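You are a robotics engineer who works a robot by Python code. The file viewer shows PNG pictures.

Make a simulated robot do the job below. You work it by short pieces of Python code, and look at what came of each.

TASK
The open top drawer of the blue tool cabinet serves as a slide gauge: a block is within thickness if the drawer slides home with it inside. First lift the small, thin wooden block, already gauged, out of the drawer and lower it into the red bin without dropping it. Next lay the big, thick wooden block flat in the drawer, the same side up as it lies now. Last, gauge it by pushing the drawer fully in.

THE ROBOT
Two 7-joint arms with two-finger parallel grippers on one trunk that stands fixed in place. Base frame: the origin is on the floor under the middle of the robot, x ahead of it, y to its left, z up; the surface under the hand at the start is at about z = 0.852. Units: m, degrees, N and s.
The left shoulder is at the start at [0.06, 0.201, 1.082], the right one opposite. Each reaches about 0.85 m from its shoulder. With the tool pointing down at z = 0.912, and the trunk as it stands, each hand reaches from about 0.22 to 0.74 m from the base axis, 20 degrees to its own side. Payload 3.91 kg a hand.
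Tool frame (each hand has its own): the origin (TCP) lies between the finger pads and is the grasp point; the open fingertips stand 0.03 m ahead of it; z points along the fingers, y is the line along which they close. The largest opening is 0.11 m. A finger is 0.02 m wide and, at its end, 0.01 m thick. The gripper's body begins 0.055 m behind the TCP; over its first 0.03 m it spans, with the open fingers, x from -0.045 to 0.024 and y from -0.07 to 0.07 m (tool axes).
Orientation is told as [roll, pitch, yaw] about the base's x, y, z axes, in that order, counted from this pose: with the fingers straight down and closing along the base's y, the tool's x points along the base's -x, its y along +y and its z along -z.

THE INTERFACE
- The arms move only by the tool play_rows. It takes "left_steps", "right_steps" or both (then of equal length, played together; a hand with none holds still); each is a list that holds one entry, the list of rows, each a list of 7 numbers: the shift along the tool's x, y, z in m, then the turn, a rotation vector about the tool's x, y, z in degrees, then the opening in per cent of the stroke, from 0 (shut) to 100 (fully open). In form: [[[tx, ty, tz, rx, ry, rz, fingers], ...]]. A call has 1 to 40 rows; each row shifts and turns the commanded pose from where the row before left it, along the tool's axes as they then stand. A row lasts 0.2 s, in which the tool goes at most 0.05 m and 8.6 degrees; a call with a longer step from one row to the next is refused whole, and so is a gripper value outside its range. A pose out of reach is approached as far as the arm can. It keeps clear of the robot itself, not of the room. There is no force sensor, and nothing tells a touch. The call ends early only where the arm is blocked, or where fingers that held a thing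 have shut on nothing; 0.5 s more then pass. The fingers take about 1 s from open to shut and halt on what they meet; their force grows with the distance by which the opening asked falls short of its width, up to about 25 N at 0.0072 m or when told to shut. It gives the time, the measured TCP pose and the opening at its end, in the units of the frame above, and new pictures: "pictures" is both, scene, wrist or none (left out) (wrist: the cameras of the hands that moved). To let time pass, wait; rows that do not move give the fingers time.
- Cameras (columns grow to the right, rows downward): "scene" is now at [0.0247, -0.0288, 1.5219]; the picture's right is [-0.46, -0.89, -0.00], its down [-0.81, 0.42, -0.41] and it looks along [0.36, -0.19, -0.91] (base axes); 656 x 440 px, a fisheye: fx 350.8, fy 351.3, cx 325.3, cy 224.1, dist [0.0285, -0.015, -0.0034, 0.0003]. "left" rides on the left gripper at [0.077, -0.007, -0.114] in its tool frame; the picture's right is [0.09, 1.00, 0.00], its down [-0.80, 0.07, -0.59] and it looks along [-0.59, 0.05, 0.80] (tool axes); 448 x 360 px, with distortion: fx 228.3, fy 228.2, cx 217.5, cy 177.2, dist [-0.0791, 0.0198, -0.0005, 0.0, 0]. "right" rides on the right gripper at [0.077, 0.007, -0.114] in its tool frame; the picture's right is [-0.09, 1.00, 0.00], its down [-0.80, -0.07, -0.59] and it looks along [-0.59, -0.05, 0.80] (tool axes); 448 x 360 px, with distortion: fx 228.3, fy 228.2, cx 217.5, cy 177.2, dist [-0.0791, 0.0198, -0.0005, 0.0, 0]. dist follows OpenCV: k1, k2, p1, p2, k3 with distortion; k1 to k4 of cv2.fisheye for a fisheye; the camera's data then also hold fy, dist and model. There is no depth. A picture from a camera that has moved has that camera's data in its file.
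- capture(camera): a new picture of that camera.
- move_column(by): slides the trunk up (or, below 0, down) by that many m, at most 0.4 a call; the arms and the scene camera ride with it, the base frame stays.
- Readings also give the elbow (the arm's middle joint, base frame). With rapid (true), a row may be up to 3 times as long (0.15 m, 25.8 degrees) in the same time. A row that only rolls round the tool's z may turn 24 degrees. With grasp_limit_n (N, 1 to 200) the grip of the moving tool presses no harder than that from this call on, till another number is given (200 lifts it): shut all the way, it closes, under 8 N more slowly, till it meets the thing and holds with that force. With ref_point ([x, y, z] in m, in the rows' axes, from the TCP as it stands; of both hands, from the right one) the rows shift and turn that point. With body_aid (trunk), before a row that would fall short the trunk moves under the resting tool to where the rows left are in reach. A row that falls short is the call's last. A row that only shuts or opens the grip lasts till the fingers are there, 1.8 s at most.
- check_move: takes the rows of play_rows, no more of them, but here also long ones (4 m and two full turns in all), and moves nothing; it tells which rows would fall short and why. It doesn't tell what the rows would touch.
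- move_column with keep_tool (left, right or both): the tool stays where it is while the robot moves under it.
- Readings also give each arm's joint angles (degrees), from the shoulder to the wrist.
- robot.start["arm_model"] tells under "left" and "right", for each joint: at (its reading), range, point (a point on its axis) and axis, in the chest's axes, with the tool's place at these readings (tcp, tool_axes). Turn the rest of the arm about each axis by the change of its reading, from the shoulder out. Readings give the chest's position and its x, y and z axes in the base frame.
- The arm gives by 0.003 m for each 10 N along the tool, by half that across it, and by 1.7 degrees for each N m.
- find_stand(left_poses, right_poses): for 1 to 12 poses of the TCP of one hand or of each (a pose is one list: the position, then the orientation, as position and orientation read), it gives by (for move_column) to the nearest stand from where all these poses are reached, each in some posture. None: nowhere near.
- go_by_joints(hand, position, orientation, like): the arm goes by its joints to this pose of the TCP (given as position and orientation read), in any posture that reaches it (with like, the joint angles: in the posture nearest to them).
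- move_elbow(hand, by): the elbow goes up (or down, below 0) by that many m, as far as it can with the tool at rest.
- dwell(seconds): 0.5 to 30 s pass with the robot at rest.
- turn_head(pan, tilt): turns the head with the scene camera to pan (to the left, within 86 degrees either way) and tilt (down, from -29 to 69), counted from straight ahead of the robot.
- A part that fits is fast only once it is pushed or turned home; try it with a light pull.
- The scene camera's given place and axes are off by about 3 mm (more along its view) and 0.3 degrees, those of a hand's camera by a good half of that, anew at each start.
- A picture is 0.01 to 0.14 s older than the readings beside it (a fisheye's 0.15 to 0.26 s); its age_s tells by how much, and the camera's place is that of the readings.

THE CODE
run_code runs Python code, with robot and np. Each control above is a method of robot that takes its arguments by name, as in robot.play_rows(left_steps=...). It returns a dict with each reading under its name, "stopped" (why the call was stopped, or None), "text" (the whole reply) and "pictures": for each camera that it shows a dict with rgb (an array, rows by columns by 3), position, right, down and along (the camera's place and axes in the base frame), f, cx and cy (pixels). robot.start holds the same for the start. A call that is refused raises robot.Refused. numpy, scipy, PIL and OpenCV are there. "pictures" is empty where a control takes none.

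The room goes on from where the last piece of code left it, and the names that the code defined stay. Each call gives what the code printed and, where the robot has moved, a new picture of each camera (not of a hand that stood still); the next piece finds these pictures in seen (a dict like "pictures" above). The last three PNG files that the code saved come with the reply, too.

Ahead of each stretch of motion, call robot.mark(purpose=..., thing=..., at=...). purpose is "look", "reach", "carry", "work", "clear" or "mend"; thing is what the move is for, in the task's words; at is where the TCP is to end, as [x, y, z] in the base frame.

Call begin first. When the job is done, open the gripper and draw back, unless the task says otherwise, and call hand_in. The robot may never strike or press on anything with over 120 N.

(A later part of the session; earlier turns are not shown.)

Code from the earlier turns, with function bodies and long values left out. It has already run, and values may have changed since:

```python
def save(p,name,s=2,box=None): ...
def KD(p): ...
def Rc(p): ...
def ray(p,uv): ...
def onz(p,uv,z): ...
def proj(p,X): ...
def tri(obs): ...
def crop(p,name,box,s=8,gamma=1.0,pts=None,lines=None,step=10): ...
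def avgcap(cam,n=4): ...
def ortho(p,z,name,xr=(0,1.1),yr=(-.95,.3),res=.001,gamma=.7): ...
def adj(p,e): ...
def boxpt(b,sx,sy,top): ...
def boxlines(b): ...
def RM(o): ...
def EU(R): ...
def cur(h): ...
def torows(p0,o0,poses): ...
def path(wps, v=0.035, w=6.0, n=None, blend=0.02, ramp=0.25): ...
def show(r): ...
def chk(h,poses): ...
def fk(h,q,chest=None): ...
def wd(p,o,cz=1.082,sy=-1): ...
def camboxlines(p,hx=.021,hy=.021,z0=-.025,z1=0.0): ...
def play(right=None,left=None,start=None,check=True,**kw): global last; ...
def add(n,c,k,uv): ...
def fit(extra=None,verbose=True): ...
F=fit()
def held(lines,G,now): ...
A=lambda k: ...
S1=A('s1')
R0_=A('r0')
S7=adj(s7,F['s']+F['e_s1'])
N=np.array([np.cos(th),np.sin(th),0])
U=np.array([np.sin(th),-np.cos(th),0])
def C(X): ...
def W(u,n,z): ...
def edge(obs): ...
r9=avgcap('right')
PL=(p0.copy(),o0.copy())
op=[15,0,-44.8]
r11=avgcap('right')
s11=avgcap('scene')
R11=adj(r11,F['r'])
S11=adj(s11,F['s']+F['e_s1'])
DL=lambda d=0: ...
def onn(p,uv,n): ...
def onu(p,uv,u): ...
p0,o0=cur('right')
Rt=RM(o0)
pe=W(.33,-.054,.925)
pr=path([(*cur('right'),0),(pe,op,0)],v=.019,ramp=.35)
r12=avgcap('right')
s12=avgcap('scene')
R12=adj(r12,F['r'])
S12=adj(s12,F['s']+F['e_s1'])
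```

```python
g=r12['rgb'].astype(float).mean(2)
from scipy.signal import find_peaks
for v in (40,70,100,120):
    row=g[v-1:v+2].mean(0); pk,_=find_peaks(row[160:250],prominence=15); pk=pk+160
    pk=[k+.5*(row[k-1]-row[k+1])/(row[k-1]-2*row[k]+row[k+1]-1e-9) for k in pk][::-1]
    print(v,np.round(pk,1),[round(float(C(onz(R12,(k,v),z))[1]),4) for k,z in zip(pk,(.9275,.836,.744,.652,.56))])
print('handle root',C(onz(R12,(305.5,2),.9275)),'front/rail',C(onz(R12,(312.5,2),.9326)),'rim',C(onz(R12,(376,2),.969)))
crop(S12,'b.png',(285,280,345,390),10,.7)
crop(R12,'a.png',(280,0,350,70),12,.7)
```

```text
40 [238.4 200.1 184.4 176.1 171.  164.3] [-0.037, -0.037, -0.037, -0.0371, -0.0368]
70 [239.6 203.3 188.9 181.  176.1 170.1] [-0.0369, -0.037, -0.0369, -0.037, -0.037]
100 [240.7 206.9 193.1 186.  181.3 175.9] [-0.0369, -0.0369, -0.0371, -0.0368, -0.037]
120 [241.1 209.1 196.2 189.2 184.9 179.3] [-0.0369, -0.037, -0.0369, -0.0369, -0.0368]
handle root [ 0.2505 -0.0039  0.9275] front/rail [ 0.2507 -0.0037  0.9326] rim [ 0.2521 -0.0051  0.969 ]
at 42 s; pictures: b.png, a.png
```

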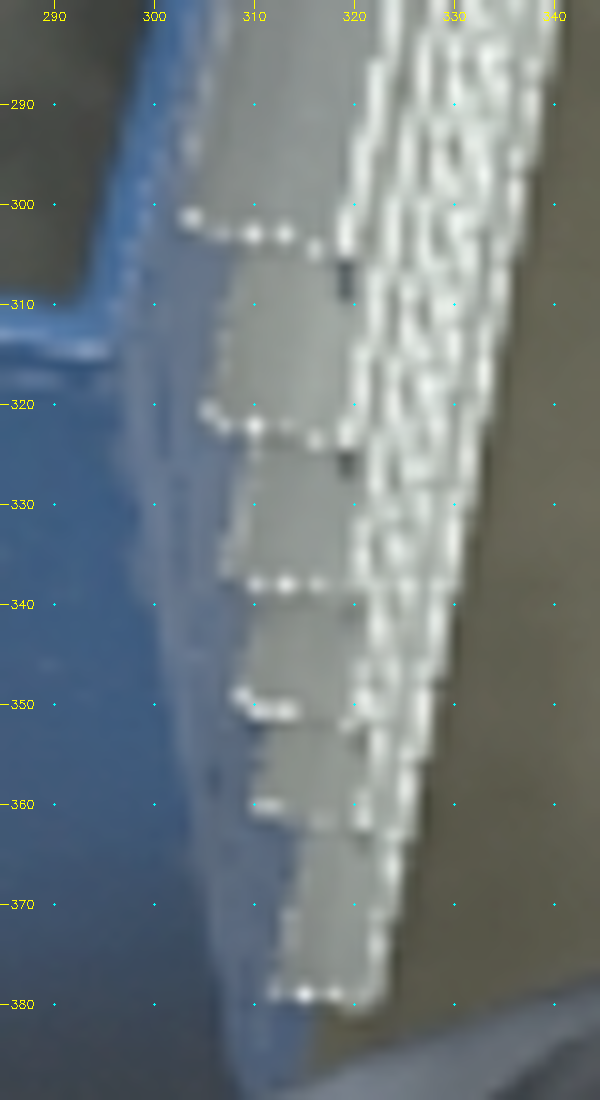

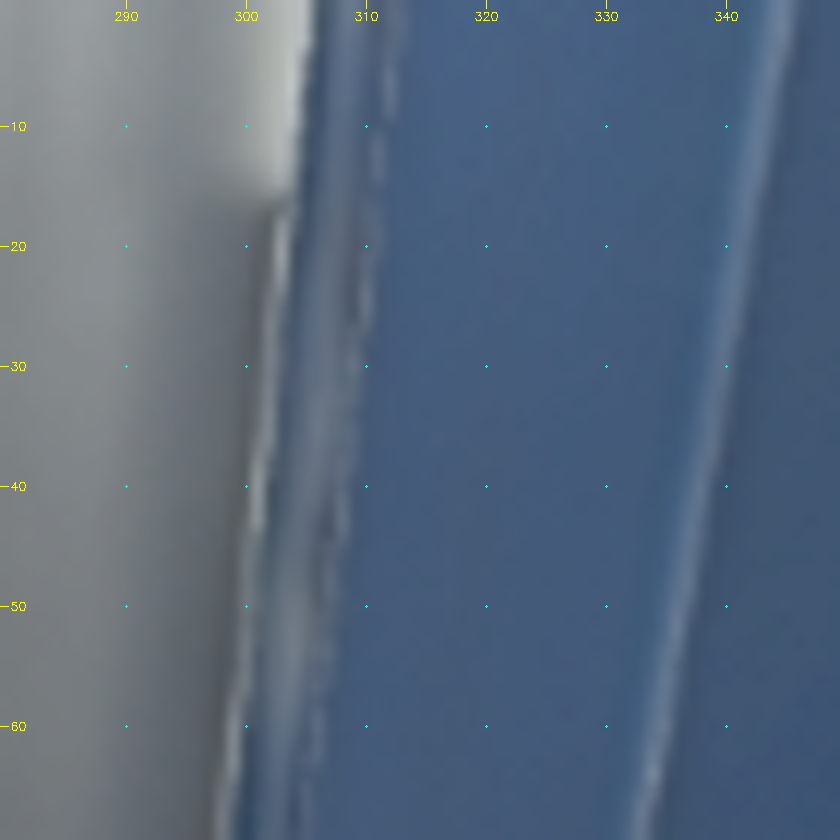

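```python
pz=W(.33,-.19,1.03)
robot.mark(purpose="clear",thing="top drawer",at=list(pz))
pr=path([(*cur('right'),0),(W(.33,-.10,.945),op,0),(pz,op,100)],v=.032,blend=.012)
play(right=pr)
r13=avgcap('right'); s13=avgcap('scene'); R13=adj(r13,F['r']);S13=adj(s13,F['s']+F['e_s1'])
crop(R13,'a.png',(150,0,400,220),5,.7,step=20,pts=[W(u,-.037,z) for z in(.9275,.836,.744,.652,.56) for u in(.26,.3,.34,.38,.42)])
save(s13,'b.png',2)
```

```text
right_steps 8 max step 0.0289 0.25
{'stopped': None, 't': 44.2, 'left_position': [0.4187, 0.3014, 1.2379], 'left_orientation': [-0.3, -0.1, 0.0], 'left_grip_width': 0.1101, 'left_joint angles': [-21.7, 8.6, -20.4, 74.4, -16.9, 97.4, -0.8], 'left_elbow': [0.1071, 0.2982, 1.401], 'right_position': [0.3863, -0.5236, 1.0296], 'right_orientation': [15.2, 0.4, -44.4], 'right_grip_width': 0.1099, 'right_joint angles': [41.8, 17.7, -4.4, 83.4, 3.0, 65.5, -4.0], 'right_elbow': [0.1361, -0.3755, 1.3599], "right joints allow a turn about the tool's z of": [210.0, -180.0], 'trunk travel left (down, up)': [-0.526, 0.064], 'chest position': [0.0029, -0.0009, 1.0821], 'head pan, tilt': [-35.0, 50.0]}
at 44 s; pictures: scene, right, a.png, b.png
```

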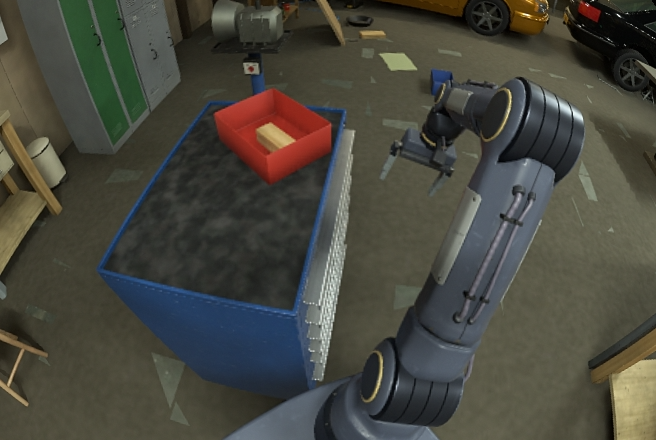

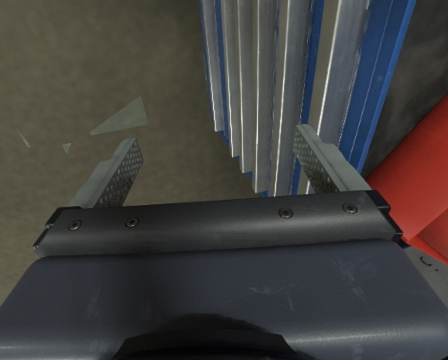

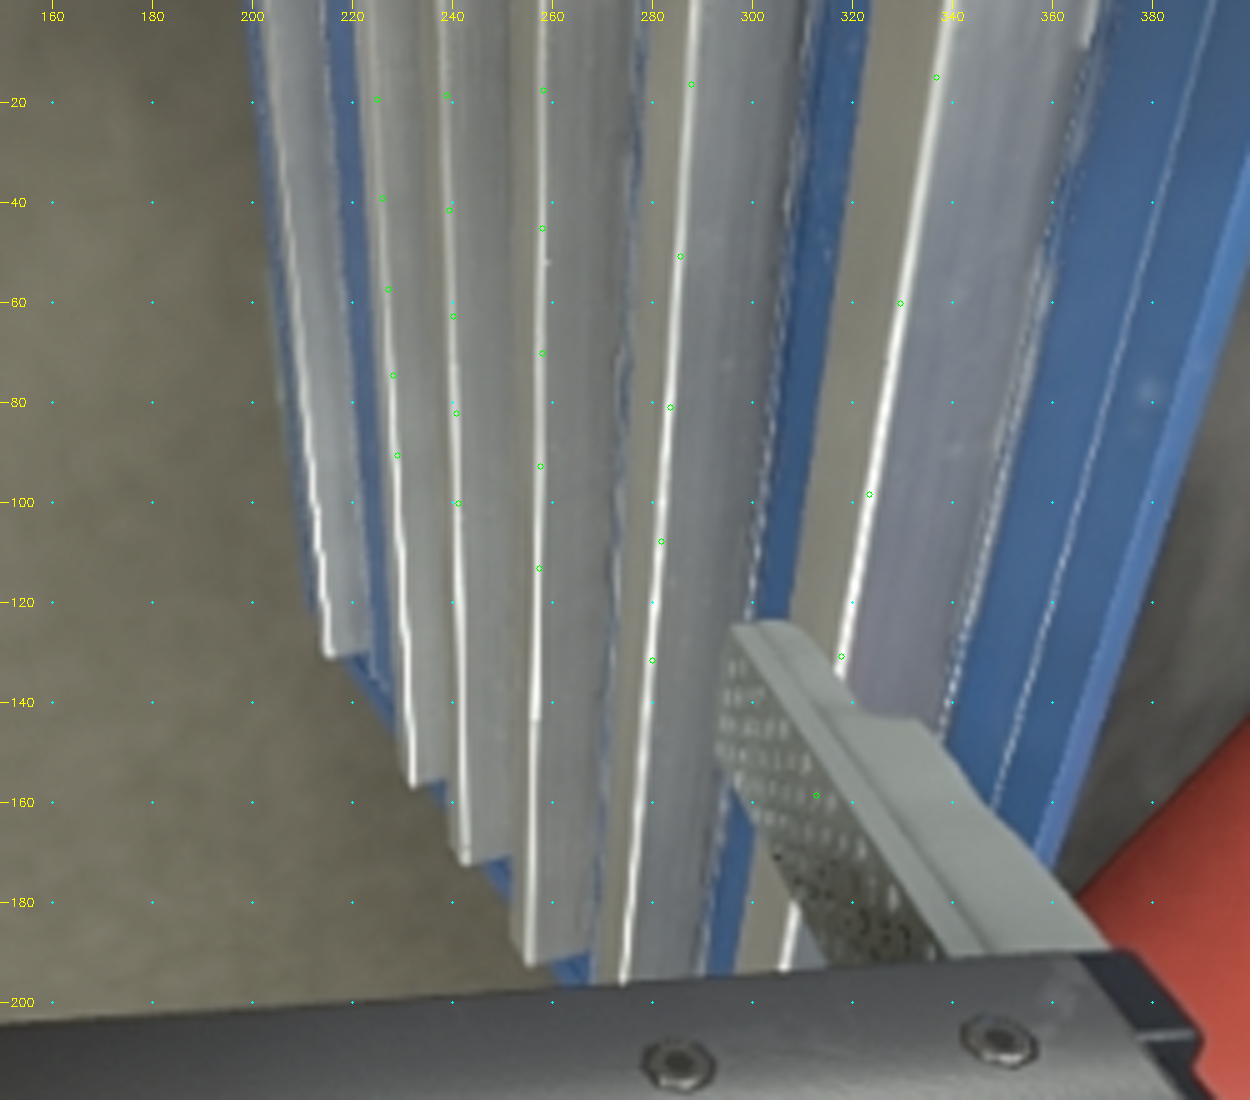

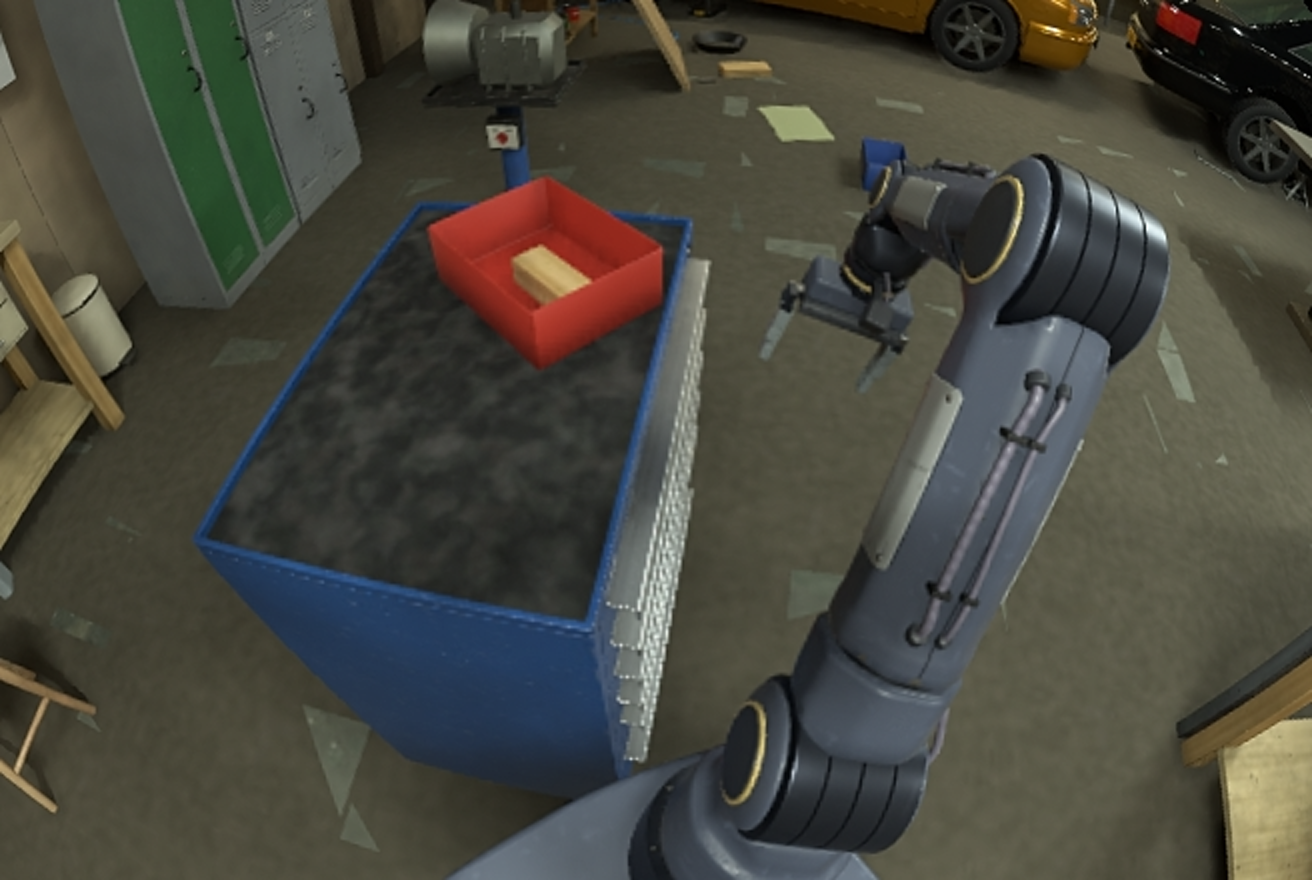

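Request:
hand_in()

```text
Handed in.
```

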